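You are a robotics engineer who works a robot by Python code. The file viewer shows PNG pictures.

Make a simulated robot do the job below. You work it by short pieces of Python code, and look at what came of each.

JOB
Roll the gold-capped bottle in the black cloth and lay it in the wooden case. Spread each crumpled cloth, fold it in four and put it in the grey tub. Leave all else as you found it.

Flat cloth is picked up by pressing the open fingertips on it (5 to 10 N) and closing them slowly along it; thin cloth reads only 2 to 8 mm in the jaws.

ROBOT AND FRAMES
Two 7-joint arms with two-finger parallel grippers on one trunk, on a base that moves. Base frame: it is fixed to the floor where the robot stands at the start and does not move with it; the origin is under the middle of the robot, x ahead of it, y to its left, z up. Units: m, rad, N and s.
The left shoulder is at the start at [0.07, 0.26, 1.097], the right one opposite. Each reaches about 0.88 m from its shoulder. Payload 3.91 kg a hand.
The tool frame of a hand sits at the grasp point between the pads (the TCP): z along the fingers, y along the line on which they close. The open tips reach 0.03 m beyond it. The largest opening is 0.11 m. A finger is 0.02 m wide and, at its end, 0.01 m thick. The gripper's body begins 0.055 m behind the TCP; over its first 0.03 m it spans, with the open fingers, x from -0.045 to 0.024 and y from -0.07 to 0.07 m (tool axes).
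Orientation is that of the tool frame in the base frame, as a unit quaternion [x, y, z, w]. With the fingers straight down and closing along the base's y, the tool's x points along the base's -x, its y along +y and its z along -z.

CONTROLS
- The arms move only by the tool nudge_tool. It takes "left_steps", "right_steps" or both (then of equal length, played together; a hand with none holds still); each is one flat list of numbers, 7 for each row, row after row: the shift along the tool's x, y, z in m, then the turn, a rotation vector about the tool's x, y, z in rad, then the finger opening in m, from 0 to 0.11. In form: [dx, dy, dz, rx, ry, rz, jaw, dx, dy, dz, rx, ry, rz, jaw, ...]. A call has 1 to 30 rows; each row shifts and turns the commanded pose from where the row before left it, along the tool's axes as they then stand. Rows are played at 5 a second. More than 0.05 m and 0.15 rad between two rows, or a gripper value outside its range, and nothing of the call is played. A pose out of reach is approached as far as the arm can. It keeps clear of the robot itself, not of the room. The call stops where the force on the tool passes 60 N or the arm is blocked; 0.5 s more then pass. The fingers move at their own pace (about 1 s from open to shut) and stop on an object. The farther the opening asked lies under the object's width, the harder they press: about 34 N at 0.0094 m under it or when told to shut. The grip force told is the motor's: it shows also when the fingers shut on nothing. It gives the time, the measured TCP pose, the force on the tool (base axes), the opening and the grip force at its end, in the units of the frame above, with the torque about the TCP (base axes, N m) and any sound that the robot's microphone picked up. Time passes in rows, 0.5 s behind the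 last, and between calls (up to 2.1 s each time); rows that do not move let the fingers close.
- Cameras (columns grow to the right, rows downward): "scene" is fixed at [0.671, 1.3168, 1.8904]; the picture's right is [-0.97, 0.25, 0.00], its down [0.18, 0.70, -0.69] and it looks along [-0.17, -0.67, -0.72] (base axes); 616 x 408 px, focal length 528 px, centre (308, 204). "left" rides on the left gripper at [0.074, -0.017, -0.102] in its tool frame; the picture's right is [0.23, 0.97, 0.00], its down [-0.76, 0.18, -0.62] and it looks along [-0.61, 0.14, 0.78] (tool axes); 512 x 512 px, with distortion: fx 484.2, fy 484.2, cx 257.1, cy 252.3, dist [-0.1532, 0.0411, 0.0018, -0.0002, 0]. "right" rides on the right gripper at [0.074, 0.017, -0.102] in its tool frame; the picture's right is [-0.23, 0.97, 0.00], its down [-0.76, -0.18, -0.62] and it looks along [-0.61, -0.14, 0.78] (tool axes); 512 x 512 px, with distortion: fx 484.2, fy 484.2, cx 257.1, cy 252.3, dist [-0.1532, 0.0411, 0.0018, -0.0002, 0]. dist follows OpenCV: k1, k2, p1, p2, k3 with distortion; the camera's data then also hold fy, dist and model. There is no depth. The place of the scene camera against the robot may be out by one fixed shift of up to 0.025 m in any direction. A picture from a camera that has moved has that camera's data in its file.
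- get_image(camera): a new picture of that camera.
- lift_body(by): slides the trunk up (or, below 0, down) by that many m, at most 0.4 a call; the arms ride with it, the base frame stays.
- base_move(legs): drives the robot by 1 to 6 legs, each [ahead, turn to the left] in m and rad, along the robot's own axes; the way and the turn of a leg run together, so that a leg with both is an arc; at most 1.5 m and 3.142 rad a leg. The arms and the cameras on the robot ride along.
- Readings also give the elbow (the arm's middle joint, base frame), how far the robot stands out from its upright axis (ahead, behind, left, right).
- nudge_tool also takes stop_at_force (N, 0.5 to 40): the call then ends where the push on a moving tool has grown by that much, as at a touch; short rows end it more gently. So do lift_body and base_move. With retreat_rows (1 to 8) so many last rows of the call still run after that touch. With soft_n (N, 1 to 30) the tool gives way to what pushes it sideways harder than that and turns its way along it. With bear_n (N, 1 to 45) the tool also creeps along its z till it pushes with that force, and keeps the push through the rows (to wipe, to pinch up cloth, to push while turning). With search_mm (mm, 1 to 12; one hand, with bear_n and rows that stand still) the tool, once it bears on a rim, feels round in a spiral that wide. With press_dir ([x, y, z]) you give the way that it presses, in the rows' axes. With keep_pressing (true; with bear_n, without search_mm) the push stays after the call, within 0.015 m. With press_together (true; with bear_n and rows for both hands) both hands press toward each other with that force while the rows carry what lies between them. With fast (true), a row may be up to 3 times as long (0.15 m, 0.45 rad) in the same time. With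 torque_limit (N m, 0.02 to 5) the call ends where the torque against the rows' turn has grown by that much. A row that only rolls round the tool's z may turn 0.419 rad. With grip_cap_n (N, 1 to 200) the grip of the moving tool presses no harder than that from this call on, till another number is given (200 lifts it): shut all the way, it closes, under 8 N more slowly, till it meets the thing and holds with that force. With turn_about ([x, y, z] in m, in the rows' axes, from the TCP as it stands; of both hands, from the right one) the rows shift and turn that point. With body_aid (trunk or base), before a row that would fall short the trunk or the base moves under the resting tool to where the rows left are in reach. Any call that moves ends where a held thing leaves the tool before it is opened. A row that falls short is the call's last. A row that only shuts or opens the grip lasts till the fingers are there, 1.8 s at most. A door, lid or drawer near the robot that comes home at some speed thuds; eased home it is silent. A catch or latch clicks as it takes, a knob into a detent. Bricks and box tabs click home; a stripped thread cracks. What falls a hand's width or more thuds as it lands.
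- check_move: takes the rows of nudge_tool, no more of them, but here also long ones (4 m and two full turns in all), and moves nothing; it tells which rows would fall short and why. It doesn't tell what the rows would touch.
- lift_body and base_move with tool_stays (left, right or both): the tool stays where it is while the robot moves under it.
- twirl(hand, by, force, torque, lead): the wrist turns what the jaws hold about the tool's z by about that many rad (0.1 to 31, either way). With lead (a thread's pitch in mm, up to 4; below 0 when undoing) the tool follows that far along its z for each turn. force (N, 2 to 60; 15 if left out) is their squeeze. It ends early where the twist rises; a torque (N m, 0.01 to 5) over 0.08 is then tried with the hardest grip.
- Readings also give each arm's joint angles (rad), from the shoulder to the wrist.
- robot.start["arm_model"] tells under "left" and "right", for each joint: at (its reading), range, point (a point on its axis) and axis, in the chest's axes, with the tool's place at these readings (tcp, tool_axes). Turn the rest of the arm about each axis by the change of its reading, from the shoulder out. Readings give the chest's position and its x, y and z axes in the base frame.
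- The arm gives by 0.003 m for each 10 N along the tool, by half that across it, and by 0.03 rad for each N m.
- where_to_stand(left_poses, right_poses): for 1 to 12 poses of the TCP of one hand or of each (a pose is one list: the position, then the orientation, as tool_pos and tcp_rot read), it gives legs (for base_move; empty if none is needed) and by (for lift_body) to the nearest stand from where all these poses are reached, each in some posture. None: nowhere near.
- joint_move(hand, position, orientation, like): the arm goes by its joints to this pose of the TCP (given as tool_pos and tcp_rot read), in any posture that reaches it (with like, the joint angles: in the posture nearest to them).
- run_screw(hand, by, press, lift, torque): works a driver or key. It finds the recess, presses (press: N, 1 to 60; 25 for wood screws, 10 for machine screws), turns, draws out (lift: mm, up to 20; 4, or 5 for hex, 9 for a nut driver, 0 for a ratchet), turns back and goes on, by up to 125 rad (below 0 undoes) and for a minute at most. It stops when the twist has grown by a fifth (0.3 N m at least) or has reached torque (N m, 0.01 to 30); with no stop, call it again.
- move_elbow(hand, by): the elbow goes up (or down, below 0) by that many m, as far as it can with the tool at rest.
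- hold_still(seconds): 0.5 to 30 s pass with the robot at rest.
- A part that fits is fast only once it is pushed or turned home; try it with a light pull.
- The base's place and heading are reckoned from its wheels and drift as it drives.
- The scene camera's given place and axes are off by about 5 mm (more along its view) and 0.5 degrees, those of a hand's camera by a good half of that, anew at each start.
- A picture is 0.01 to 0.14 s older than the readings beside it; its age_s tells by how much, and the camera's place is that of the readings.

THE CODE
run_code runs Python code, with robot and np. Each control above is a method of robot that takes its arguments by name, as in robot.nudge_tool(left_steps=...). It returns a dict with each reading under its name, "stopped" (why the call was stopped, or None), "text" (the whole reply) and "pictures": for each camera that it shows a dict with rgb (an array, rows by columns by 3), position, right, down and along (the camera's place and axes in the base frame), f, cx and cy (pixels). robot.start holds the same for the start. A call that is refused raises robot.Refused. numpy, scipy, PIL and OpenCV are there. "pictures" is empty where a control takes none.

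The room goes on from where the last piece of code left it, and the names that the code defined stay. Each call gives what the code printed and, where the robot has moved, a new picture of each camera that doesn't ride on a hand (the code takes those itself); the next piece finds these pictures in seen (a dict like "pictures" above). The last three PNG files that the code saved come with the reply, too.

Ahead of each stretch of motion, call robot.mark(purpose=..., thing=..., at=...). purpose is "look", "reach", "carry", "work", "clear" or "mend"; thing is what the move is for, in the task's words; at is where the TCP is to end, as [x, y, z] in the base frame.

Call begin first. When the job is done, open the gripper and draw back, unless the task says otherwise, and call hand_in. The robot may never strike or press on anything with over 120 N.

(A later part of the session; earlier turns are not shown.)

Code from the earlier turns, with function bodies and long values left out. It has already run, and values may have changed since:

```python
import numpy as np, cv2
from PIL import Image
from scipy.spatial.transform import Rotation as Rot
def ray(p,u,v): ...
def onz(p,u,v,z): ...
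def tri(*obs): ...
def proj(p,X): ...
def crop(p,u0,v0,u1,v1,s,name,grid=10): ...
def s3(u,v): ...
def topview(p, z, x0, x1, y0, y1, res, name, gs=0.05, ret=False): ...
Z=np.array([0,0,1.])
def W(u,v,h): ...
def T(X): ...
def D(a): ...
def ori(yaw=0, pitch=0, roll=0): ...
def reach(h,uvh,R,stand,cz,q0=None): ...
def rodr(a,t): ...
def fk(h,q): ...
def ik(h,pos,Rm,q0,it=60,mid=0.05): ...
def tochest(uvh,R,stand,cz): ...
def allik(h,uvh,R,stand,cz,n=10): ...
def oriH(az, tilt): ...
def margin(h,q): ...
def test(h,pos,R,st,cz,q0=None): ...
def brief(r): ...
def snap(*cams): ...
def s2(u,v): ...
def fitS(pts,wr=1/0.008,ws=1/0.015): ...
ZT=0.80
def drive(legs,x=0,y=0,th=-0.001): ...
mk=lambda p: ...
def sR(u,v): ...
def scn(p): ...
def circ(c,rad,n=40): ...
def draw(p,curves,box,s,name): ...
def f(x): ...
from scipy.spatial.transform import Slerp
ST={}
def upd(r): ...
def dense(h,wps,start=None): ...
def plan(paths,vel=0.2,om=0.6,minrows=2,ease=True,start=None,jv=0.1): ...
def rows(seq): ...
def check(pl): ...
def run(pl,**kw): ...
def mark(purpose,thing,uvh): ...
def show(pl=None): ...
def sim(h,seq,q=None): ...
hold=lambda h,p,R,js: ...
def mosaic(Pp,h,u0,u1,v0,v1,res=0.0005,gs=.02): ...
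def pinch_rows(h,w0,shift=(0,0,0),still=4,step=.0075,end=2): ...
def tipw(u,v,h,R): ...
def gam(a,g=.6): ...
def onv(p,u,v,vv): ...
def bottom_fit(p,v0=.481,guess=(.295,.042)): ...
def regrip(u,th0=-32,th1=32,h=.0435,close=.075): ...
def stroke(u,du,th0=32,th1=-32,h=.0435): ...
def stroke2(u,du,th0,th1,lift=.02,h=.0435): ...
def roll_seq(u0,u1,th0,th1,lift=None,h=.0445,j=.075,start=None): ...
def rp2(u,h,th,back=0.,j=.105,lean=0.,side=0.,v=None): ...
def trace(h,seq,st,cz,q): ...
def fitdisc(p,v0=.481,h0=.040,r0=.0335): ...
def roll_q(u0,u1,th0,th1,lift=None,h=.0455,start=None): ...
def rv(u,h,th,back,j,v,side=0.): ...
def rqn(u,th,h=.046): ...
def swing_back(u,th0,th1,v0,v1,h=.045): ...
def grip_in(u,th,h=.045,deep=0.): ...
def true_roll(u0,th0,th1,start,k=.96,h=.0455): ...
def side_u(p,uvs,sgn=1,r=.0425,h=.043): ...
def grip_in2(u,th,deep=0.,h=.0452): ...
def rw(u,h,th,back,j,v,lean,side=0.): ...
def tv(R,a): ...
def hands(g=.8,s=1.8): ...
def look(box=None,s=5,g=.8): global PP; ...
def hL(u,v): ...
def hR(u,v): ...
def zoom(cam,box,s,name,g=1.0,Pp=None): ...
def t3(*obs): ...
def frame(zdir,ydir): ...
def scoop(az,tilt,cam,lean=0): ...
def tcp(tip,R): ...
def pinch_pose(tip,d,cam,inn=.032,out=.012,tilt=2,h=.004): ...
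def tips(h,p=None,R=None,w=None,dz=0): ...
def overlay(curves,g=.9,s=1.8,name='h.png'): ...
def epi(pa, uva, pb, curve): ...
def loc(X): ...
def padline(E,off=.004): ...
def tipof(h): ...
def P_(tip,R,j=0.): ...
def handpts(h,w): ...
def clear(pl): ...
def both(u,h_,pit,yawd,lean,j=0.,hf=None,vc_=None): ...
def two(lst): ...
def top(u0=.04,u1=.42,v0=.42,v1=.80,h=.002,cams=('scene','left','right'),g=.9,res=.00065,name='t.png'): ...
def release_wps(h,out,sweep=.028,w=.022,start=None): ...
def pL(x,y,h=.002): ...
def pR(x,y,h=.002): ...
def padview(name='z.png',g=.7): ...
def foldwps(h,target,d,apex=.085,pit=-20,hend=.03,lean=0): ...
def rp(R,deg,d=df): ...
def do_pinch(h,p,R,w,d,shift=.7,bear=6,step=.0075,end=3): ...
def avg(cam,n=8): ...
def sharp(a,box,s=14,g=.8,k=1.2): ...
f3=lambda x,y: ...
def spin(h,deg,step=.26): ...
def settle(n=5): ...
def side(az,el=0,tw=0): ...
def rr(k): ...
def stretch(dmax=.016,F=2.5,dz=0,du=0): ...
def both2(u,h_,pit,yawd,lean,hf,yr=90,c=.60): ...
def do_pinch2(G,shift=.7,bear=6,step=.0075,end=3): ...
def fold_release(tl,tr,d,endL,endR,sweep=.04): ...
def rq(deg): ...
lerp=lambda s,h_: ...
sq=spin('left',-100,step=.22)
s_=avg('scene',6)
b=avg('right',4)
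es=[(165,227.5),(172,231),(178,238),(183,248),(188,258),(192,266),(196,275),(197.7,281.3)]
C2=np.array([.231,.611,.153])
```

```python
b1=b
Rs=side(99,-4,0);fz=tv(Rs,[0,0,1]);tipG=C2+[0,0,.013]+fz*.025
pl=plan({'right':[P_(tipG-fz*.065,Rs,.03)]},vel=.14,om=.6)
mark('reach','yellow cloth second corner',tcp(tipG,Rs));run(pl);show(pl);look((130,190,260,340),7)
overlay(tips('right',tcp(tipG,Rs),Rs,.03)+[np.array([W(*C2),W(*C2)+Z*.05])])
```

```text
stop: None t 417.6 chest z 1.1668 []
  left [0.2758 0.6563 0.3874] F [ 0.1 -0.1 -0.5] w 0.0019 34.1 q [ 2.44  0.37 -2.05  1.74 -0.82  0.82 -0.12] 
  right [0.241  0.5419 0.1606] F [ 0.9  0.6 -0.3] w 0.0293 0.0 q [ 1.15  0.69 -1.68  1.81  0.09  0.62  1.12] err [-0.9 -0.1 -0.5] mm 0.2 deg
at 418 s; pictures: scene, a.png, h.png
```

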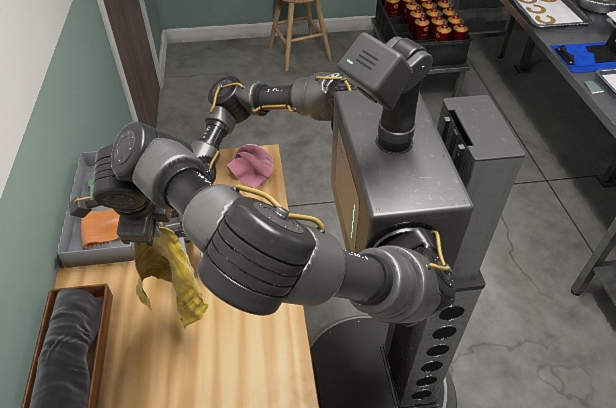

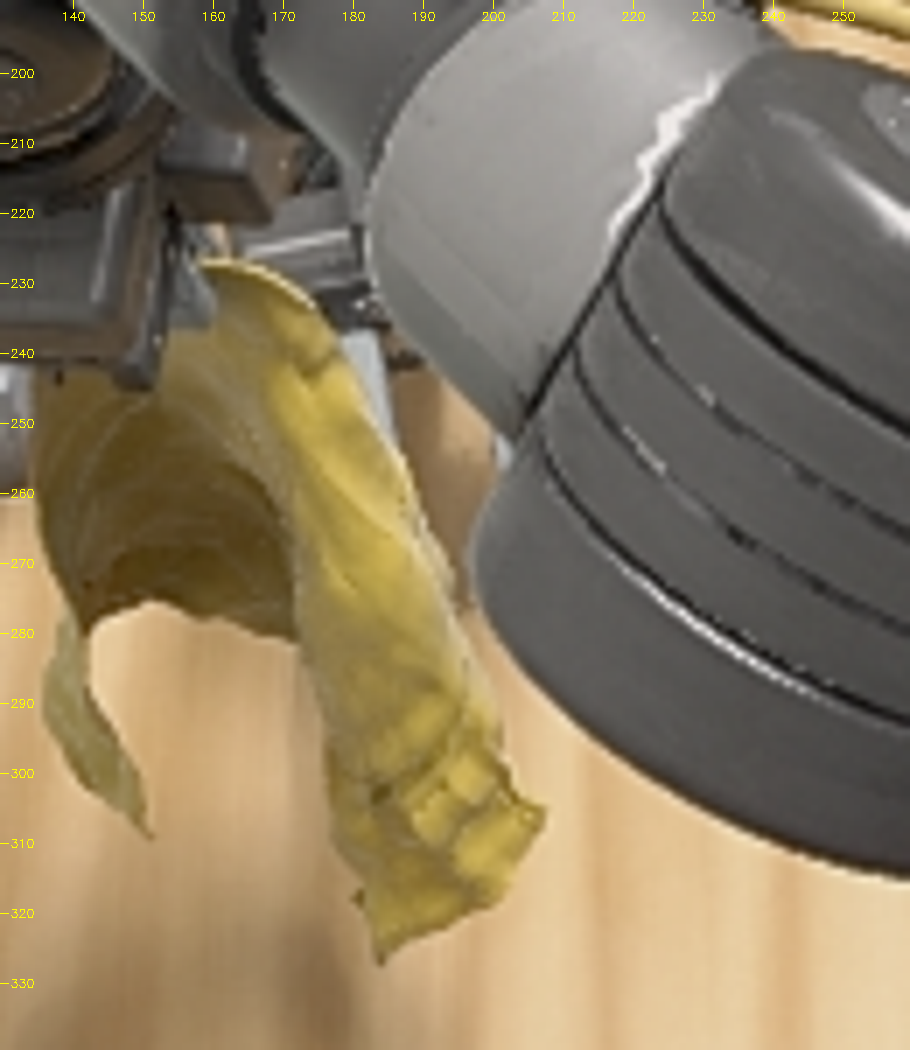

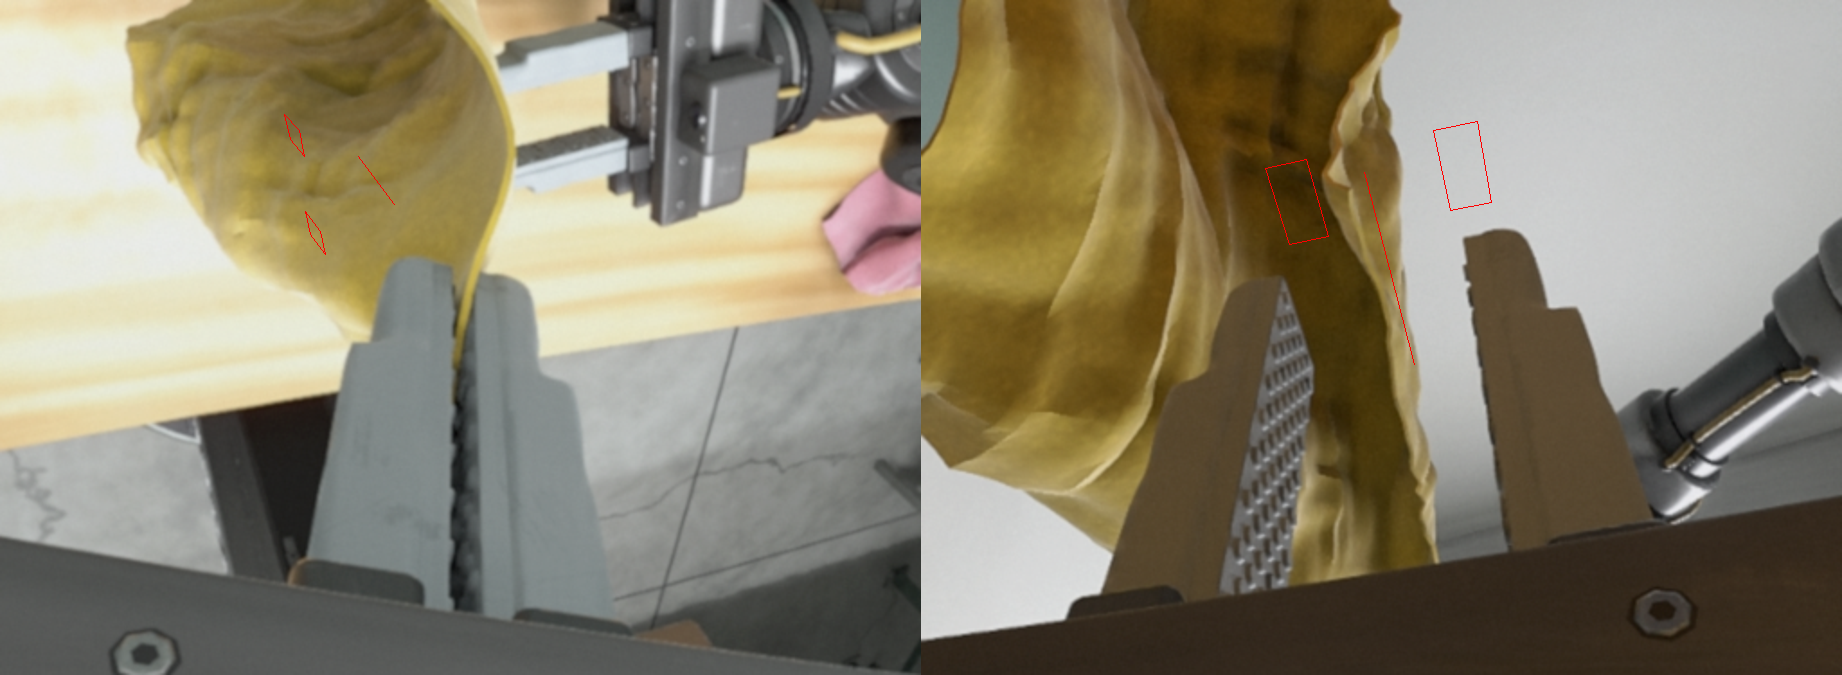

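```python
settle(9)
b=avg('right',3);s_=avg('scene',6)
Image.fromarray(sharp(b['rgb'],(180,0,330,220),5,1.1,.8)).save('a.png')
Image.fromarray(sharp(s_['rgb'],(160,235,215,335),11,.9,1.)).save('b.png')
overlay(tips('right',tcp(tipG,Rs),Rs,.03)+[np.array([W(*C2),W(*C2)+Z*.05])])
```

```text
changed px 0
at 418 s; pictures: a.png, b.png, h.png
```

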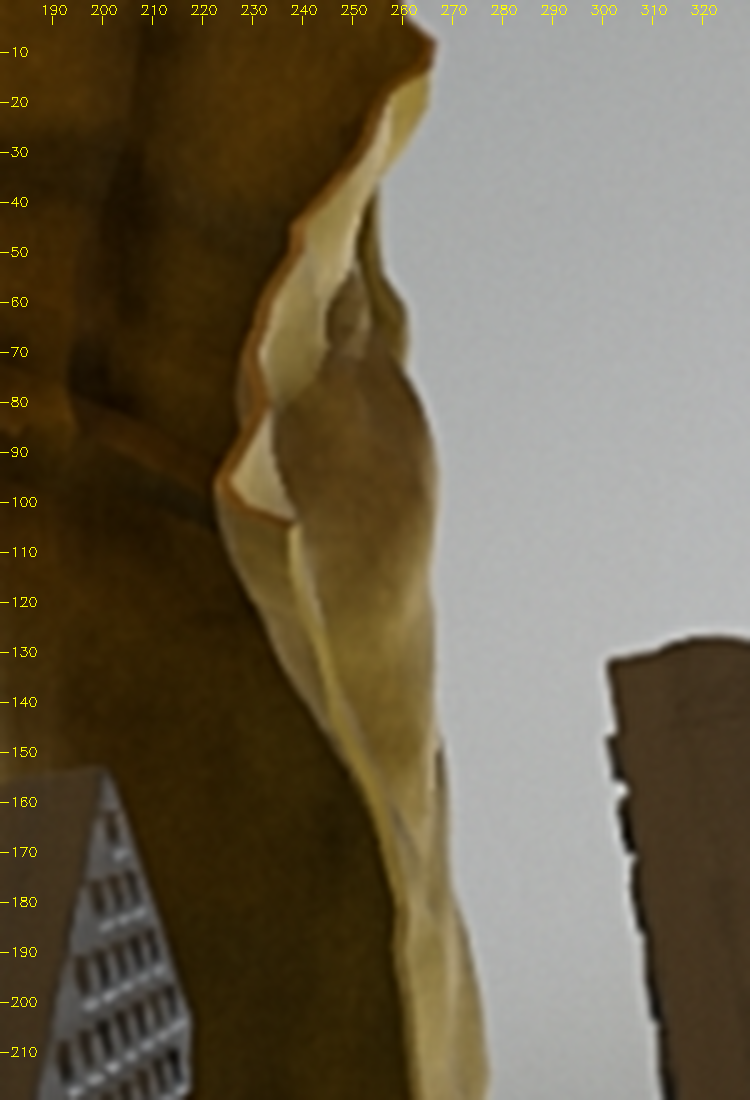

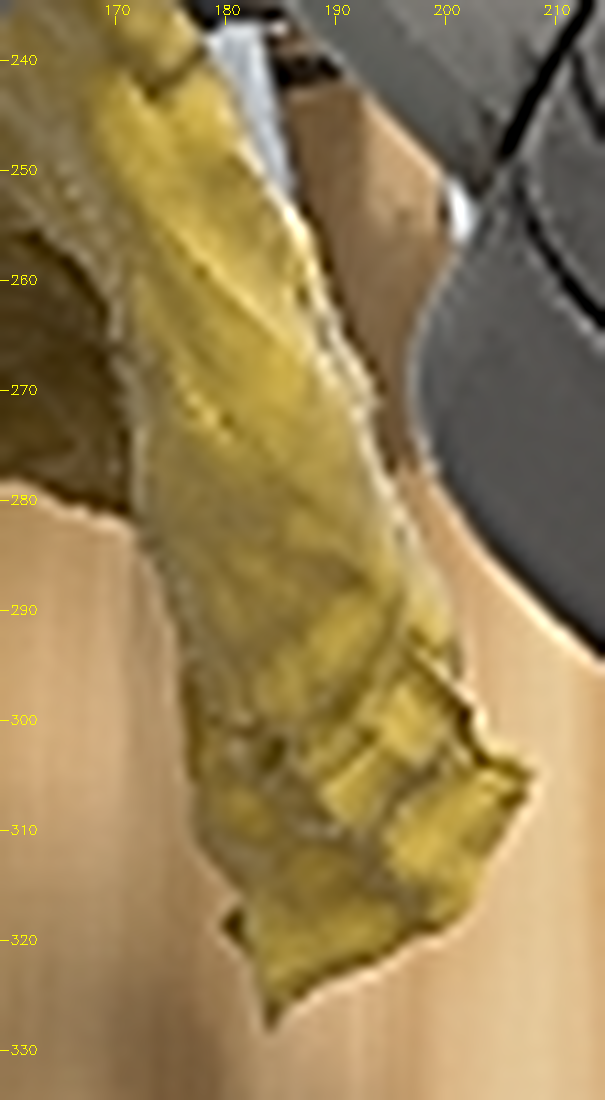

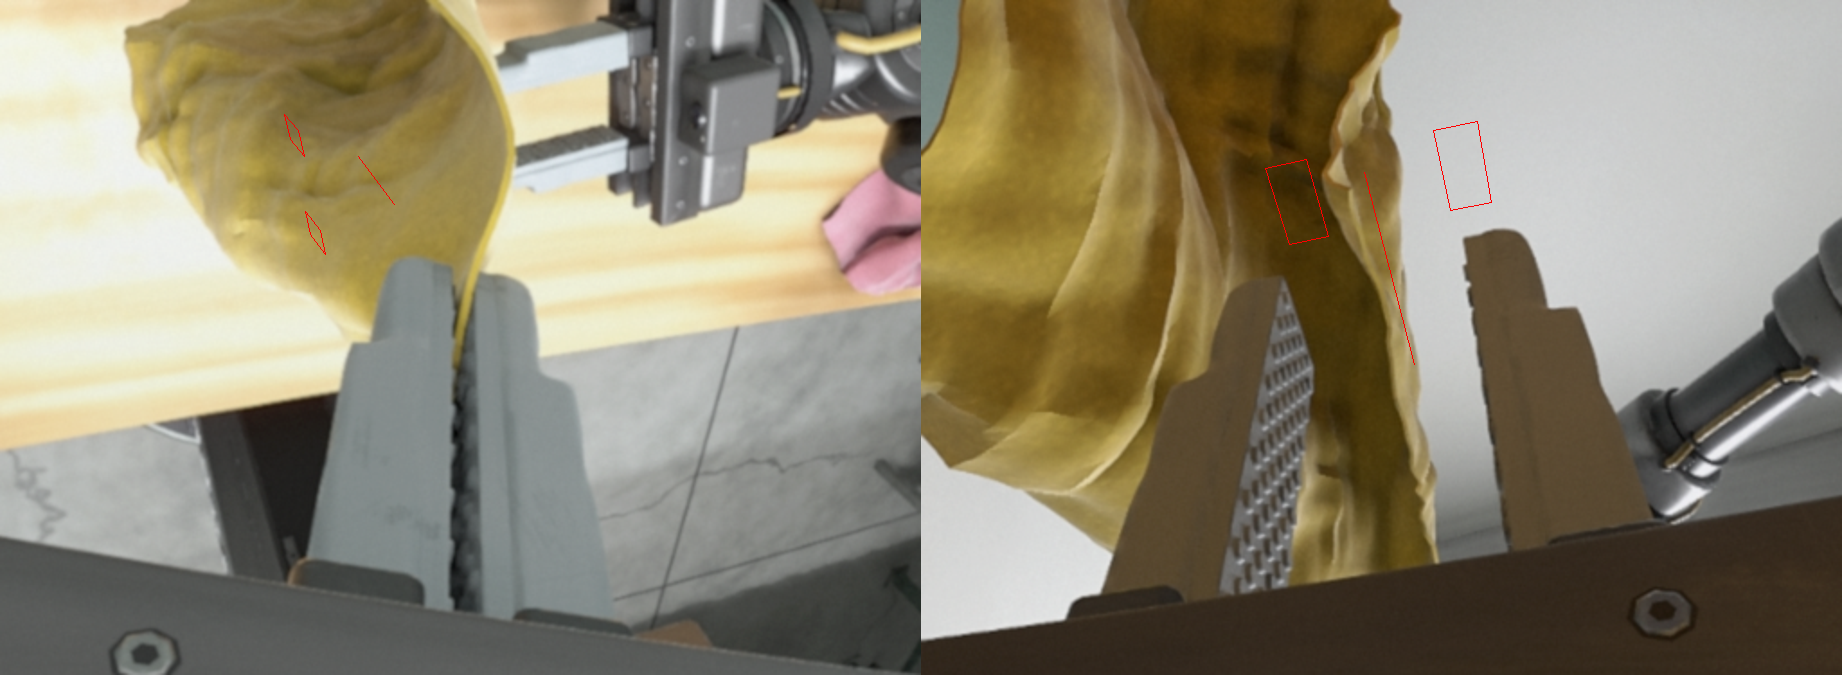

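```python
for h_ in(.150,.153,.156): print(T(onz(b,239,104,ZT+h_)).round(4))
print(t3((b,239,104),(s_,195.6,277.7)),t3((b,239,104),(b1,325,155.5)))
```

```text
[0.2346 0.5988 0.15  ]
[0.2344 0.6055 0.153 ]
[0.2342 0.6122 0.156 ]
(array([0.2343, 0.6076, 0.1539]), array([0.1, 0.1])) (array([0.2335, 0.6079, 0.1541]), array([0.8, 0.8]))
at 418 s; pictures: none, as the robot has not moved
```

```python
C2=np.array([.234,.6077,.154]);tipG=C2+[0,0,.013]+fz*.026
pl=plan({'right':[P_(tipG,Rs,.027)]},vel=.09)
sq={'right':pl['right']+[(pl['right'][-1][0],Rs,j) for j in(.012,0,0)]}
run(sq);show(sq);look((130,190,260,340),7);print(np.linalg.norm(tipof('left')-tipof('right')))
```

```text
stop: None t 420.3 chest z 1.1668 []
  left [0.2757 0.6563 0.3874] F [ 0.1 -0.2 -0.4] w 0.0019 34.2 q [ 2.44  0.37 -2.05  1.74 -0.82  0.82 -0.12] 
  right [0.235  0.6046 0.1665] F [ 0.8  0.5 -0.2] w 0.0019 34.1 q [ 1.14  0.56 -1.65  1.8   0.06  0.5   1.14] err [ 0.4  0.8 -0.2] mm 0.5 deg
0.19643839956243844
at 421 s; pictures: scene, h.png, a.png
```

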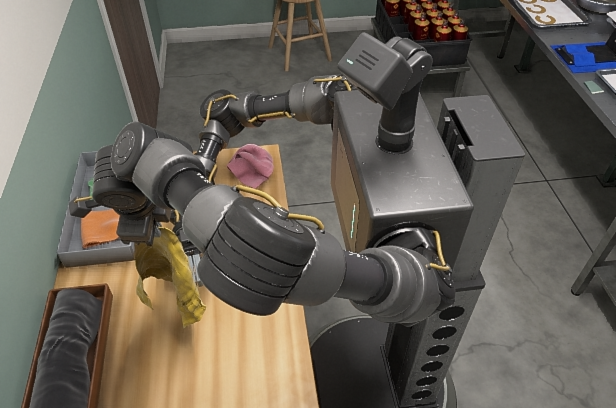

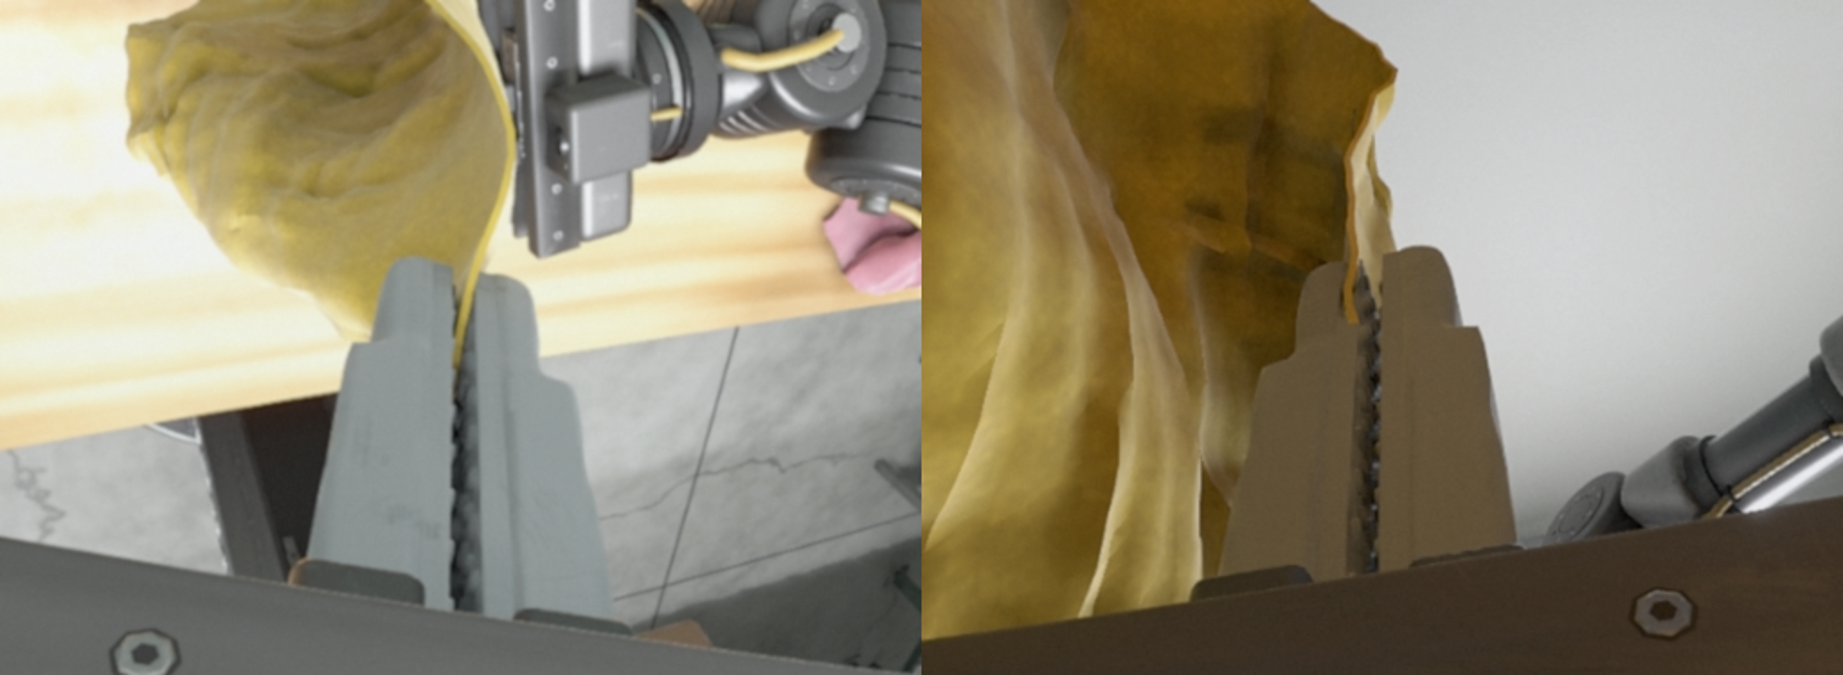

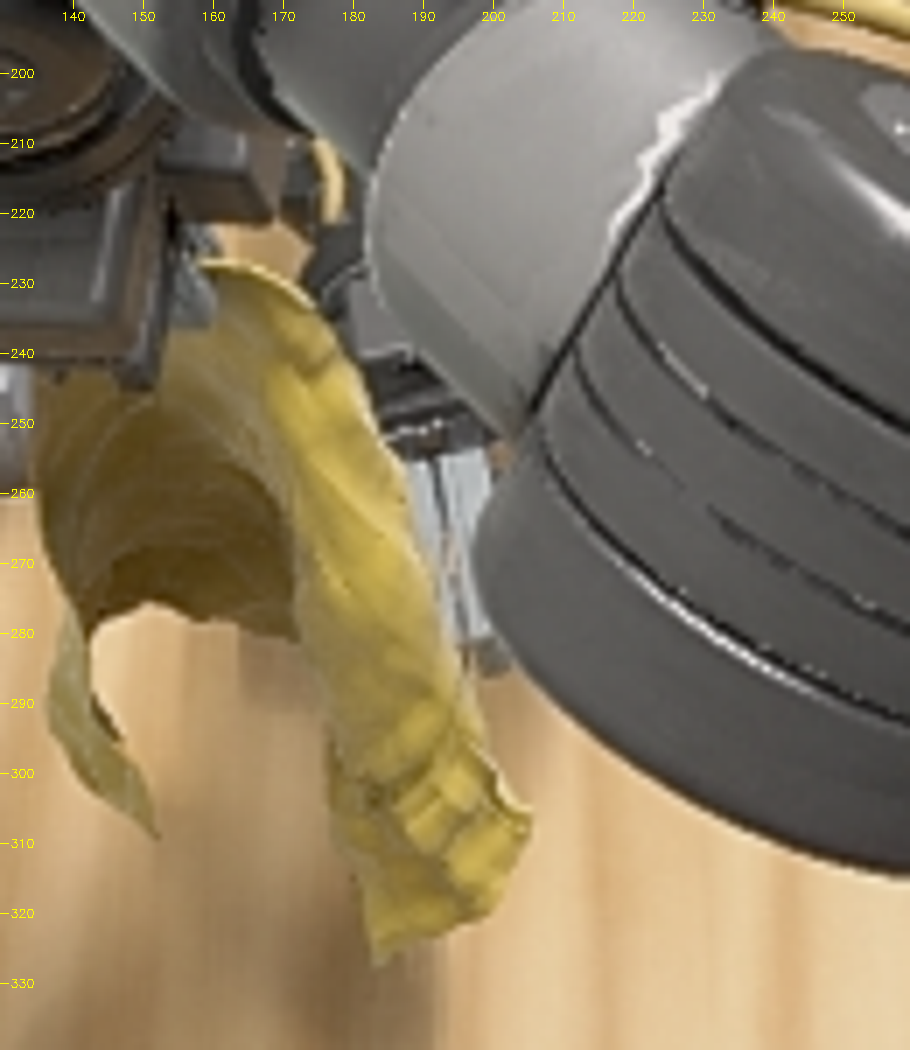

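```python
def swing(endL,endR,RL,RR,dist=.183,ks=(.12,.3,.5,.72,1.),lift=.02):
    tl,tr=tipof('left'),tipof('right');m0=(tl+tr)/2;e0=(tl-tr)/np.linalg.norm(tl-tr);d0=np.linalg.norm(tl-tr)
    m1=(np.array(endL)+np.array(endR))/2;e1=np.array(endL)-np.array(endR);d1=np.linalg.norm(e1);e1=e1/d1
    sl=Slerp([0,1],Rot.concatenate([ST['left']['R'],RL]));sr=Slerp([0,1],Rot.concatenate([ST['right']['R'],RR]))
    wl=[];wr=[]
    for k in ks:
        th=np.arccos(e0@e1);kk=min(1,k*1.1);e=(np.sin((1-kk)*th)*e0+np.sin(kk*th)*e1)/np.sin(th)
        m=m0+(m1-m0)*k;m[:1]=m0[0]+(m1[0]-m0[0])*k**1.5;m[2]+=lift*np.sin(np.pi*k);dd=dist if k<1 else d1
        wl.append(P_(m+e*dd/2,sl(k),0));wr.append(P_(m-e*dd/2,sr(k),0))
    return {'left':wl,'right':wr}
pl=plan(swing((.14,.692,.285),(.14,.508,.285),ori(-90,-16,-22),ori(90,-16,22),dist=.18),vel=.14,om=.55)
t=check(pl);print(len(pl['left']),t[:600],clear(pl))
print([round(np.linalg.norm((l[0]+tv(l[1],[0,0,.03]))-(r[0]+tv(r[1],[0,0,.03]))),3) for l,r in zip(pl['left'],pl['right'])])
if 'short' not in t:
    mark('work','yellow cloth (spread between both hands)',pl['right'][-1][0]);run(pl);show(pl);stretch(dmax=.014);look((150,170,330,380),5)
```

```text
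18 every row is in reach {'left': {}, 'right': {}}
[np.float64(0.196), np.float64(0.192), np.float64(0.185), np.float64(0.179), np.float64(0.178), np.float64(0.179), np.float64(0.18), np.float64(0.18), np.float64(0.18), np.float64(0.18), np.float64(0.179), np.float64(0.18), np.float64(0.18), np.float64(0.181), np.float64(0.182), np.float64(0.184), np.float64(0.184), np.float64(0.184)]
stop: None t 424.6 chest z 1.1674 []
  left [0.1484 0.7029 0.3115] F [ 0.2 -0.2 -0.3] w 0.0019 34.0 q [ 2.2   0.65 -1.78  2.18 -0.94  0.78  1.76] err [ 0.2  0.1 -0.2] mm 0.3 deg
  right [0.1476 0.4961 0.3114] F [ 0.4  0.3 -0.2] w 0.0019 34.4 q [ 2.15  0.5  -1.7   2.14 -0.9   0.7   1.9 ] err [-0.7 -1.1 -0.3] mm 0.4 deg
stop: None t 426.6 chest z 1.1674 []
  left [0.1478 0.7166 0.3114] F [ 0.  -0.3 -0.3] w 0.0019 34.1 q [ 2.21  0.68 -1.78  2.19 -0.96  0.79  1.72] 
  right [0.1471 0.483  0.3112] F [ 0.3  0.5 -0.2] w 0.0019 33.7 q [ 2.15  0.53 -1.7   2.15 -0.91  0.71  1.88] 
tip distance 0.21205804237602358
at 427 s; pictures: scene, h.png, a.png
```

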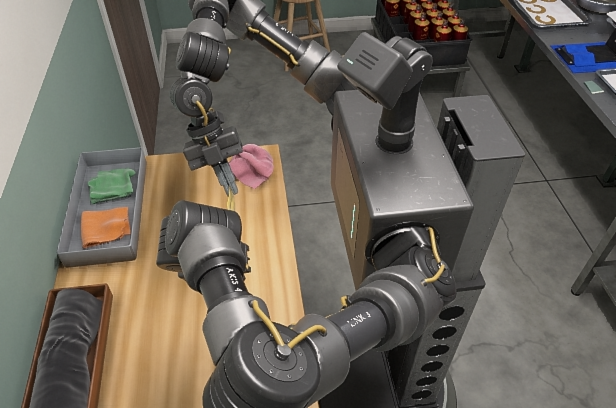

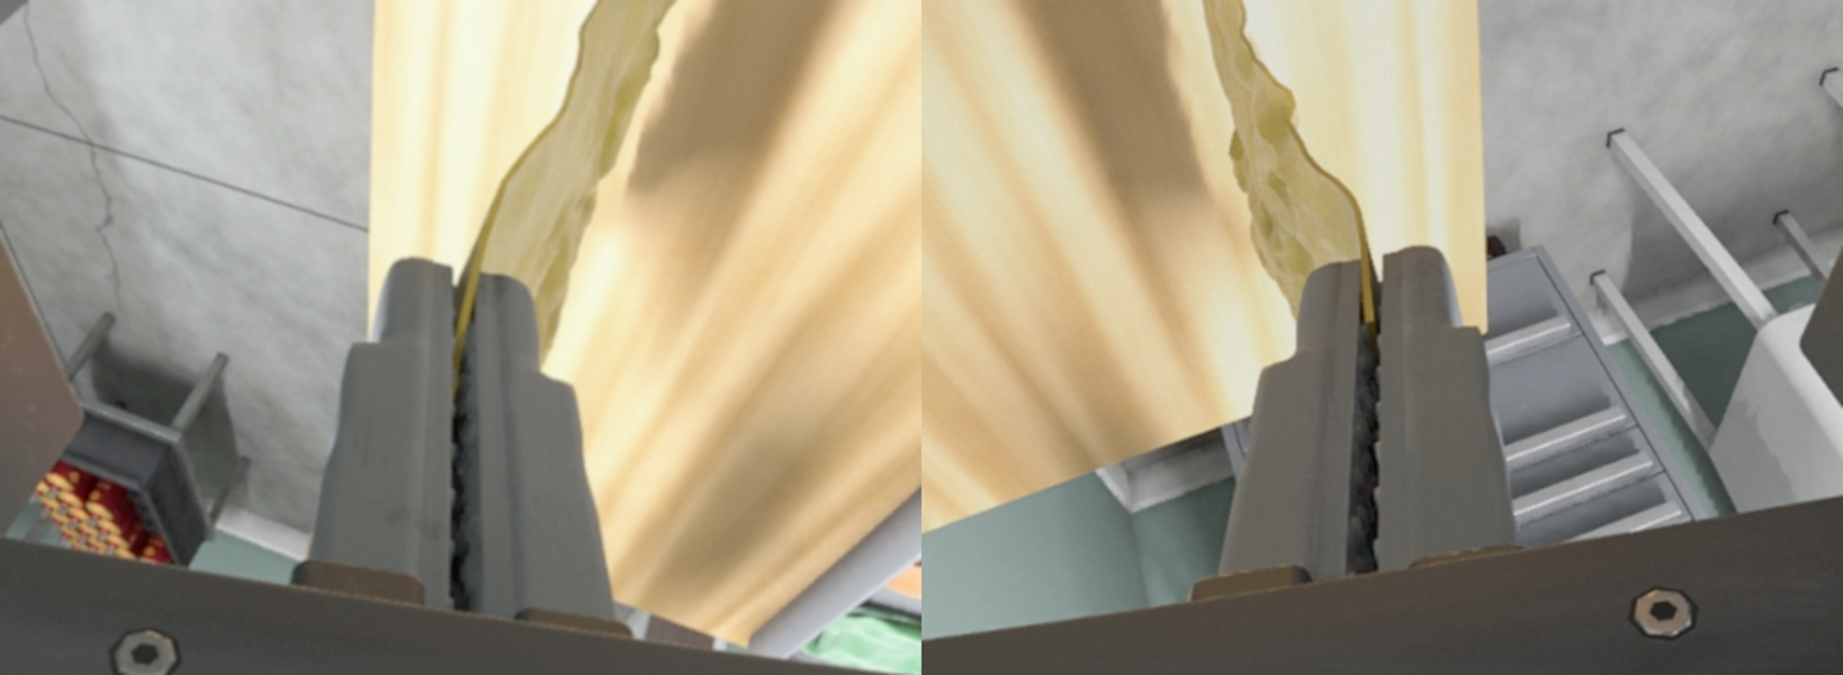

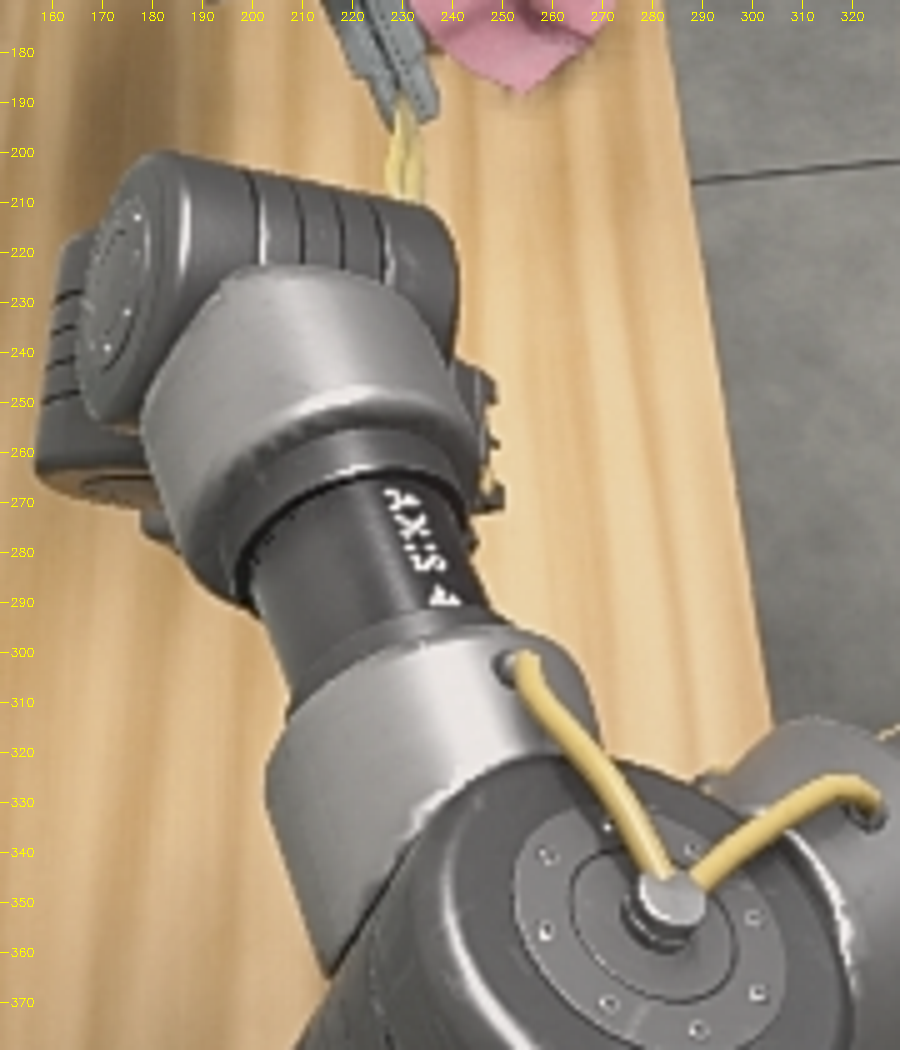

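```python
def laypl(hf,c,uend=.322,yd=34):
    S=[(.105,.245,-24,0,22),(.122,.212,-24,2,22),(.18,.16,-23,10,22),(.25,.085,-22,22,21),(uend-.017,.025,-20,yd-2,19),(uend,.010,-19,yd,19)]
    ws=[both2(*s,hf,90,c) for s in S]
    return plan({'left':[w[0] for w in ws],'right':[w[1] for w in ws]},vel=.11)
for c,ue in((.60,.322),(.606,.322),(.60,.316),(.59,.312)):
    pl=laypl(.105,c,ue);print(c,ue,len(pl['left']),check(pl)[:200],clear(pl))
```

```text
0.6 0.322 19 every row is in reach {'left': {'table': (0.029, 18)}, 'right': {'tubF': (0.011, 18), 'tubL': (0.011, 18), 'table': (0.029, 18)}}
0.606 0.322 19 every row is in reach {'left': {'table': (0.029, 18)}, 'right': {'tubF': (0.011, 18), 'tubL': (0.011, 18), 'table': (0.029, 18)}}
0.6 0.316 19 every row is in reach {'left': {'table': (0.029, 18)}, 'right': {'tubF': (0.015, 18), 'tubL': (0.015, 18), 'table': (0.029, 18)}}
0.59 0.312 19 every row is in reach {'left': {'table': (0.029, 18)}, 'right': {'tubF': (0.01, 18), 'tubL': (0.01, 18), 'table': (0.029, 18)}}
at 427 s; pictures: scene
```

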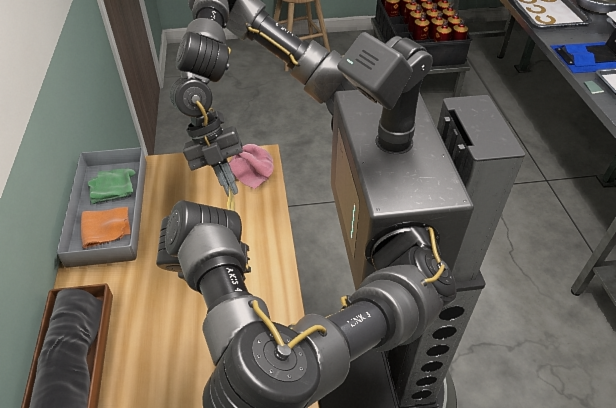

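```python
pl=laypl(.105,.597,.320);print(clear(pl))
mark('work','yellow cloth (lay it out flat)',pl['right'][-1][0]);run(pl);show(pl);look((130,200,330,400),5);top(.04,.42,.42,.80)
```

```text
{'left': {'table': (0.029, 18)}, 'right': {'tubF': (0.011, 18), 'tubL': (0.011, 18), 'table': (0.029, 18)}}
stop: None t 430.9 chest z 1.167 []
  left [0.3311 0.7134 0.0374] F [ 0.   0.  -0.2] w 0.0019 34.1 q [ 1.66  0.29 -2.14  1.28 -0.96  0.68  1.61] err [1.3 2.2 0.6] mm 0.4 deg
  right [0.33   0.4833 0.0372] F [0.1 0.8 0.8] w 0.0019 34.2 q [ 1.64  0.19 -2.1   1.23 -0.95  0.67  1.68] err [0.2 0.6 0.4] mm 0.4 deg
at 431 s; pictures: scene, h.png, a.png, t.png
```

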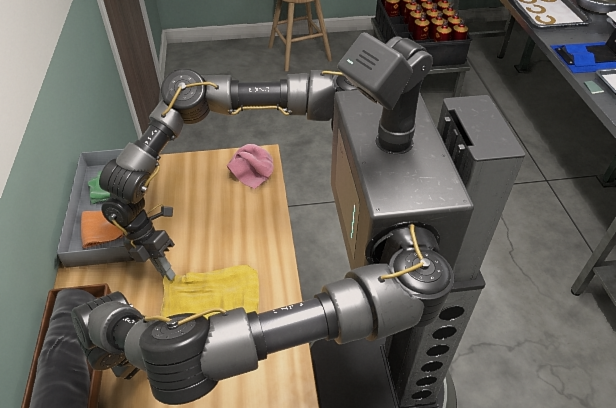

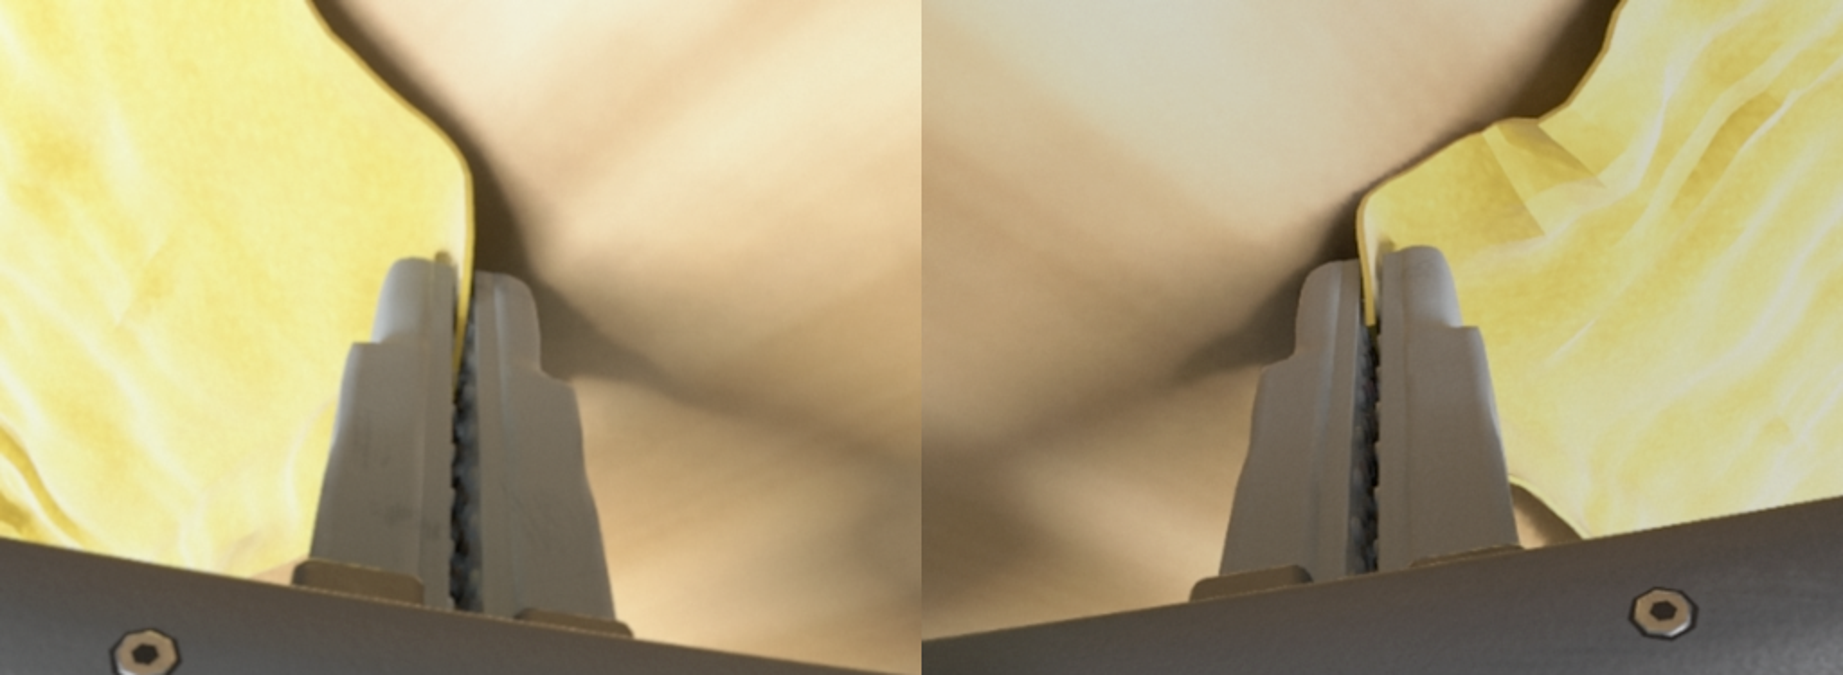

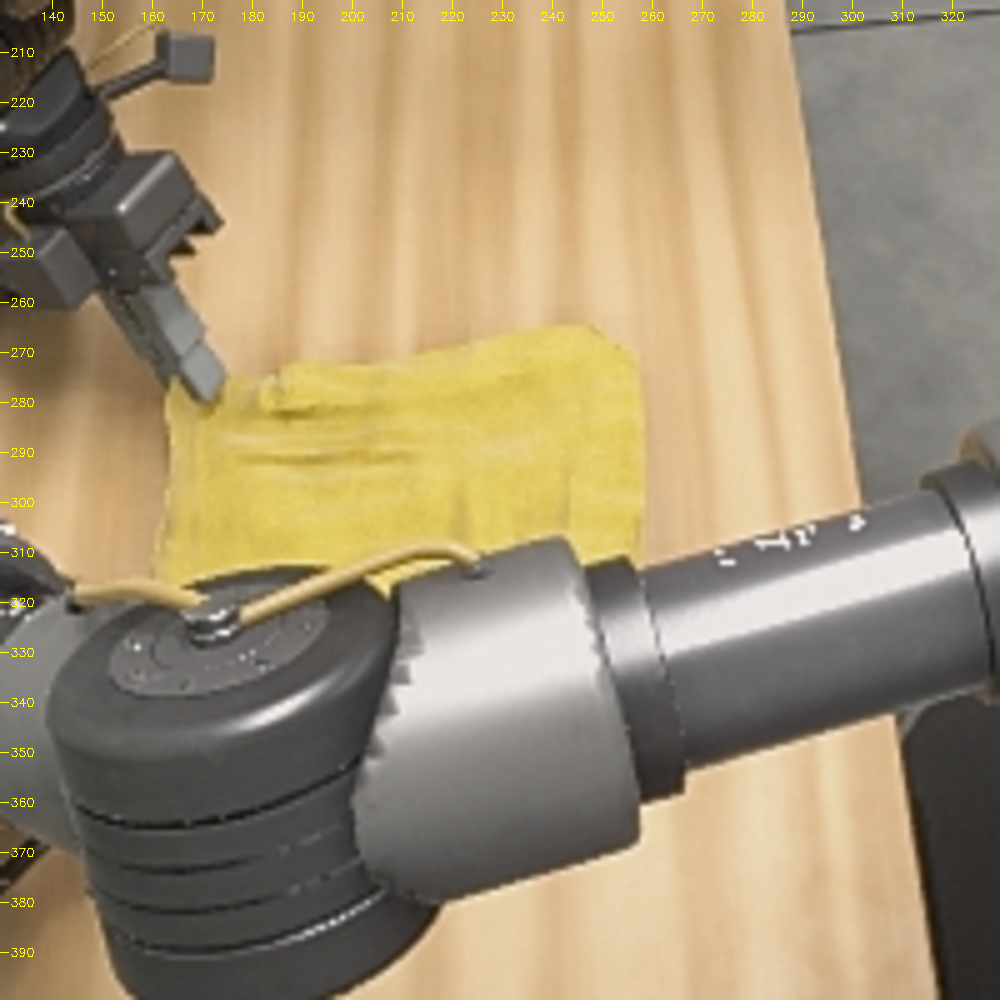

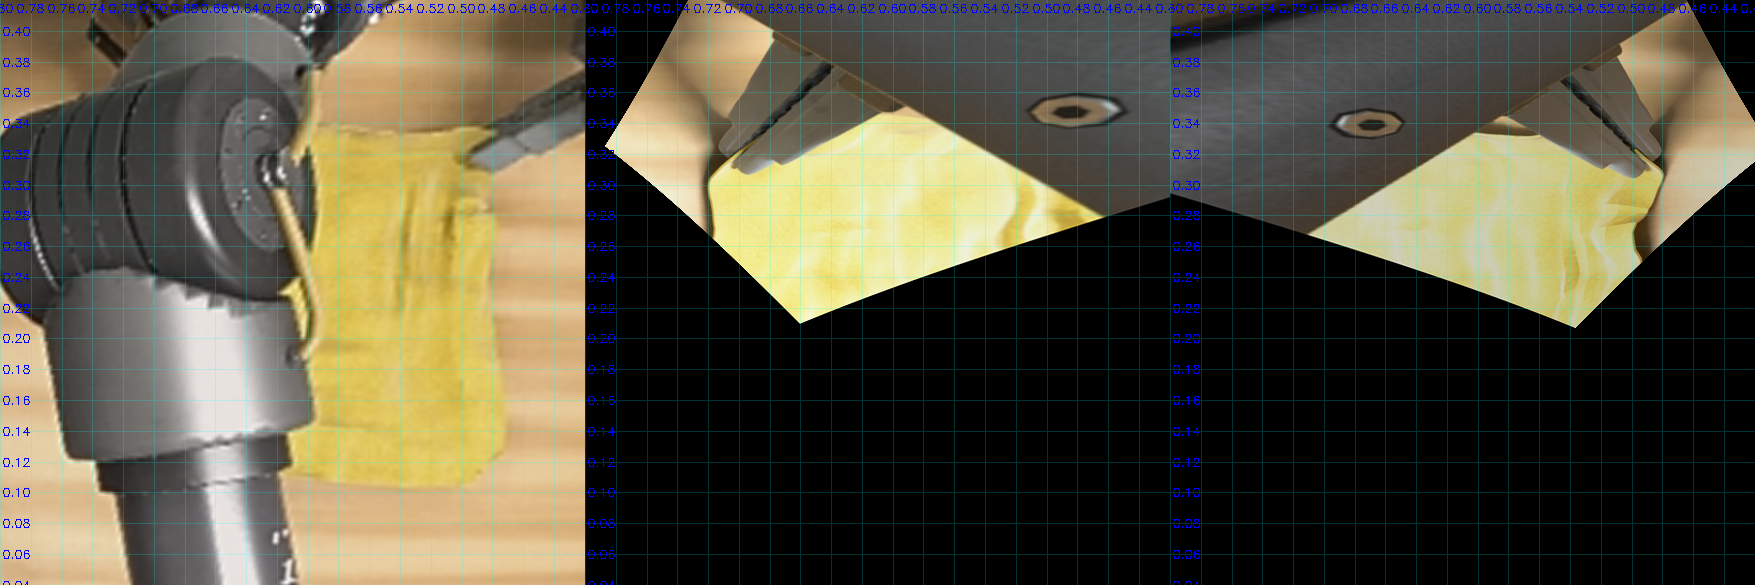

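```python
def rel_hover(cl,cr,sweep=.016):
    o={'left':(np.cos(np.radians(38)),np.sin(np.radians(38))),'right':(np.cos(np.radians(42)),-np.sin(np.radians(42)))}
    pa=plan({h:release_wps(h,o[h],sweep=sweep,w=.018) for h in o},vel=.05,jv=.035)
    G={'left':pinch_pose(cl,(1,0),-1,inn=.031,out=.010),'right':pinch_pose(cr,(1,0),1,inn=.031,out=.010)}
    wp={}
    for h in o:
        p,R,j=pa[h][-1];g=G[h];sl=Slerp([0,1],Rot.concatenate([R,g[1]]))
        wp[h]=[(p+[-.02,0,.035],sl(.2),.025),((p+g[0])/2*[1,1,0]+[0,0,.115],sl(.7),.035),(g[0]+[0,0,.06],g[1],g[2])]
    pb=plan(wp,vel=.14,start={h:pa[h][-1] for h in o})
    return {h:pa[h]+pb[h][1:] for h in o},G
pl,G=rel_hover((.105,.702),(.105,.503));print(len(pl['left']),check(pl)[:400],clear(pl))
for h in G: print(h,G[h][0],tv(G[h][1],[1,0,0]).round(2),tv(G[h][1],[0,1,0]).round(2))
```

```text
19 every row is in reach {'left': {'case': (0.025, 4), 'roll': (0.028, 5)}, 'right': {'tubF': (0.001, 4), 'tubL': (0.003, 4), 'table': (0.029, 0)}}
left [0.11445302 0.702      0.03398172] [-0.  1. -0.] [1.   0.   0.03]
right [0.11445302 0.503      0.03398172] [-0. -1. -0.] [-1.    0.   -0.03]
at 431 s; pictures: scene
```

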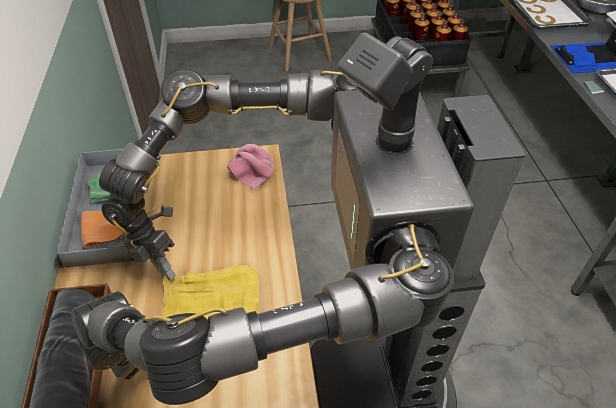

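```python
def rel_hover(cl,cr):
    o={'left':np.array([np.cos(np.radians(38)),np.sin(np.radians(38)),0]),'right':np.array([np.cos(np.radians(42)),-np.sin(np.radians(42)),0])}
    Rk=lambda h,pit,lean,yd=34: ori(-90+yd,pit,-lean) if h=='left' else ori(90-yd,pit,lean)
    wa={}
    for h in o:
        t=tipof(h);t[2]=0
        wa[h]=[P_(t+o[h]*.007+[0,0,.0125],Rk(h,-16,17),.018),P_(t+o[h]*.02+[0,0,.0135],Rk(h,-11,12),.018),P_(t+o[h]*.031+[0,0,.026],Rk(h,-8,9),.02)]
    pa=plan(wa,vel=.045,jv=.03)
    G={'left':pinch_pose(cl,(1,0),-1,inn=.031,out=.010),'right':pinch_pose(cr,(1,0),1,inn=.031,out=.010)}
    wp={}
    for h in o:
        p,R,j=pa[h][-1];g=G[h];sl=Slerp([0,1],Rot.concatenate([R,g[1]]))
        wp[h]=[(p+[-.02,0,.035],sl(.2),.025),((p+g[0])/2*[1,1,0]+[0,0,.115],sl(.7),.035),(g[0]+[0,0,.06],g[1],g[2])]
    pb=plan(wp,vel=.14,start={h:pa[h][-1] for h in o})
    return {h:pa[h]+pb[h][1:] for h in o},G
pl,G=rel_hover((.105,.702),(.105,.503));t=check(pl);print(len(pl['left']),t[:400],clear(pl))
if 'short' not in t and clear(pl)['right'].get('tubF',(1,))[0]>.007:
    mark('reach','yellow cloth near corners',G['right'][0]);run(pl);show(pl);look((130,200,330,400),5);top(.04,.42,.42,.80)
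```

```text
19 every row is in reach {'left': {'table': (0.029, 2)}, 'right': {'tubF': (0.009, 3), 'tubL': (0.009, 3), 'table': (0.029, 2)}}
stop: None t 435.0 chest z 1.1667 []
  left [0.1151 0.7011 0.0945] F [ 0.3 -0.2 -0.2] w 0.0398 0.1 q [ 1.92  0.19 -2.06  2.46 -1.07 -0.12  2.17] err [ 0.7 -0.9  0.5] mm 0.4 deg
  right [0.1146 0.5041 0.0943] F [0.2 0.  0.1] w 0.0402 0.0 q [ 1.91  0.01 -1.99  2.33 -1.06 -0.05  2.24] err [0.2 1.1 0.3] mm 0.2 deg
at 435 s; pictures: scene, h.png, a.png, t.png
```

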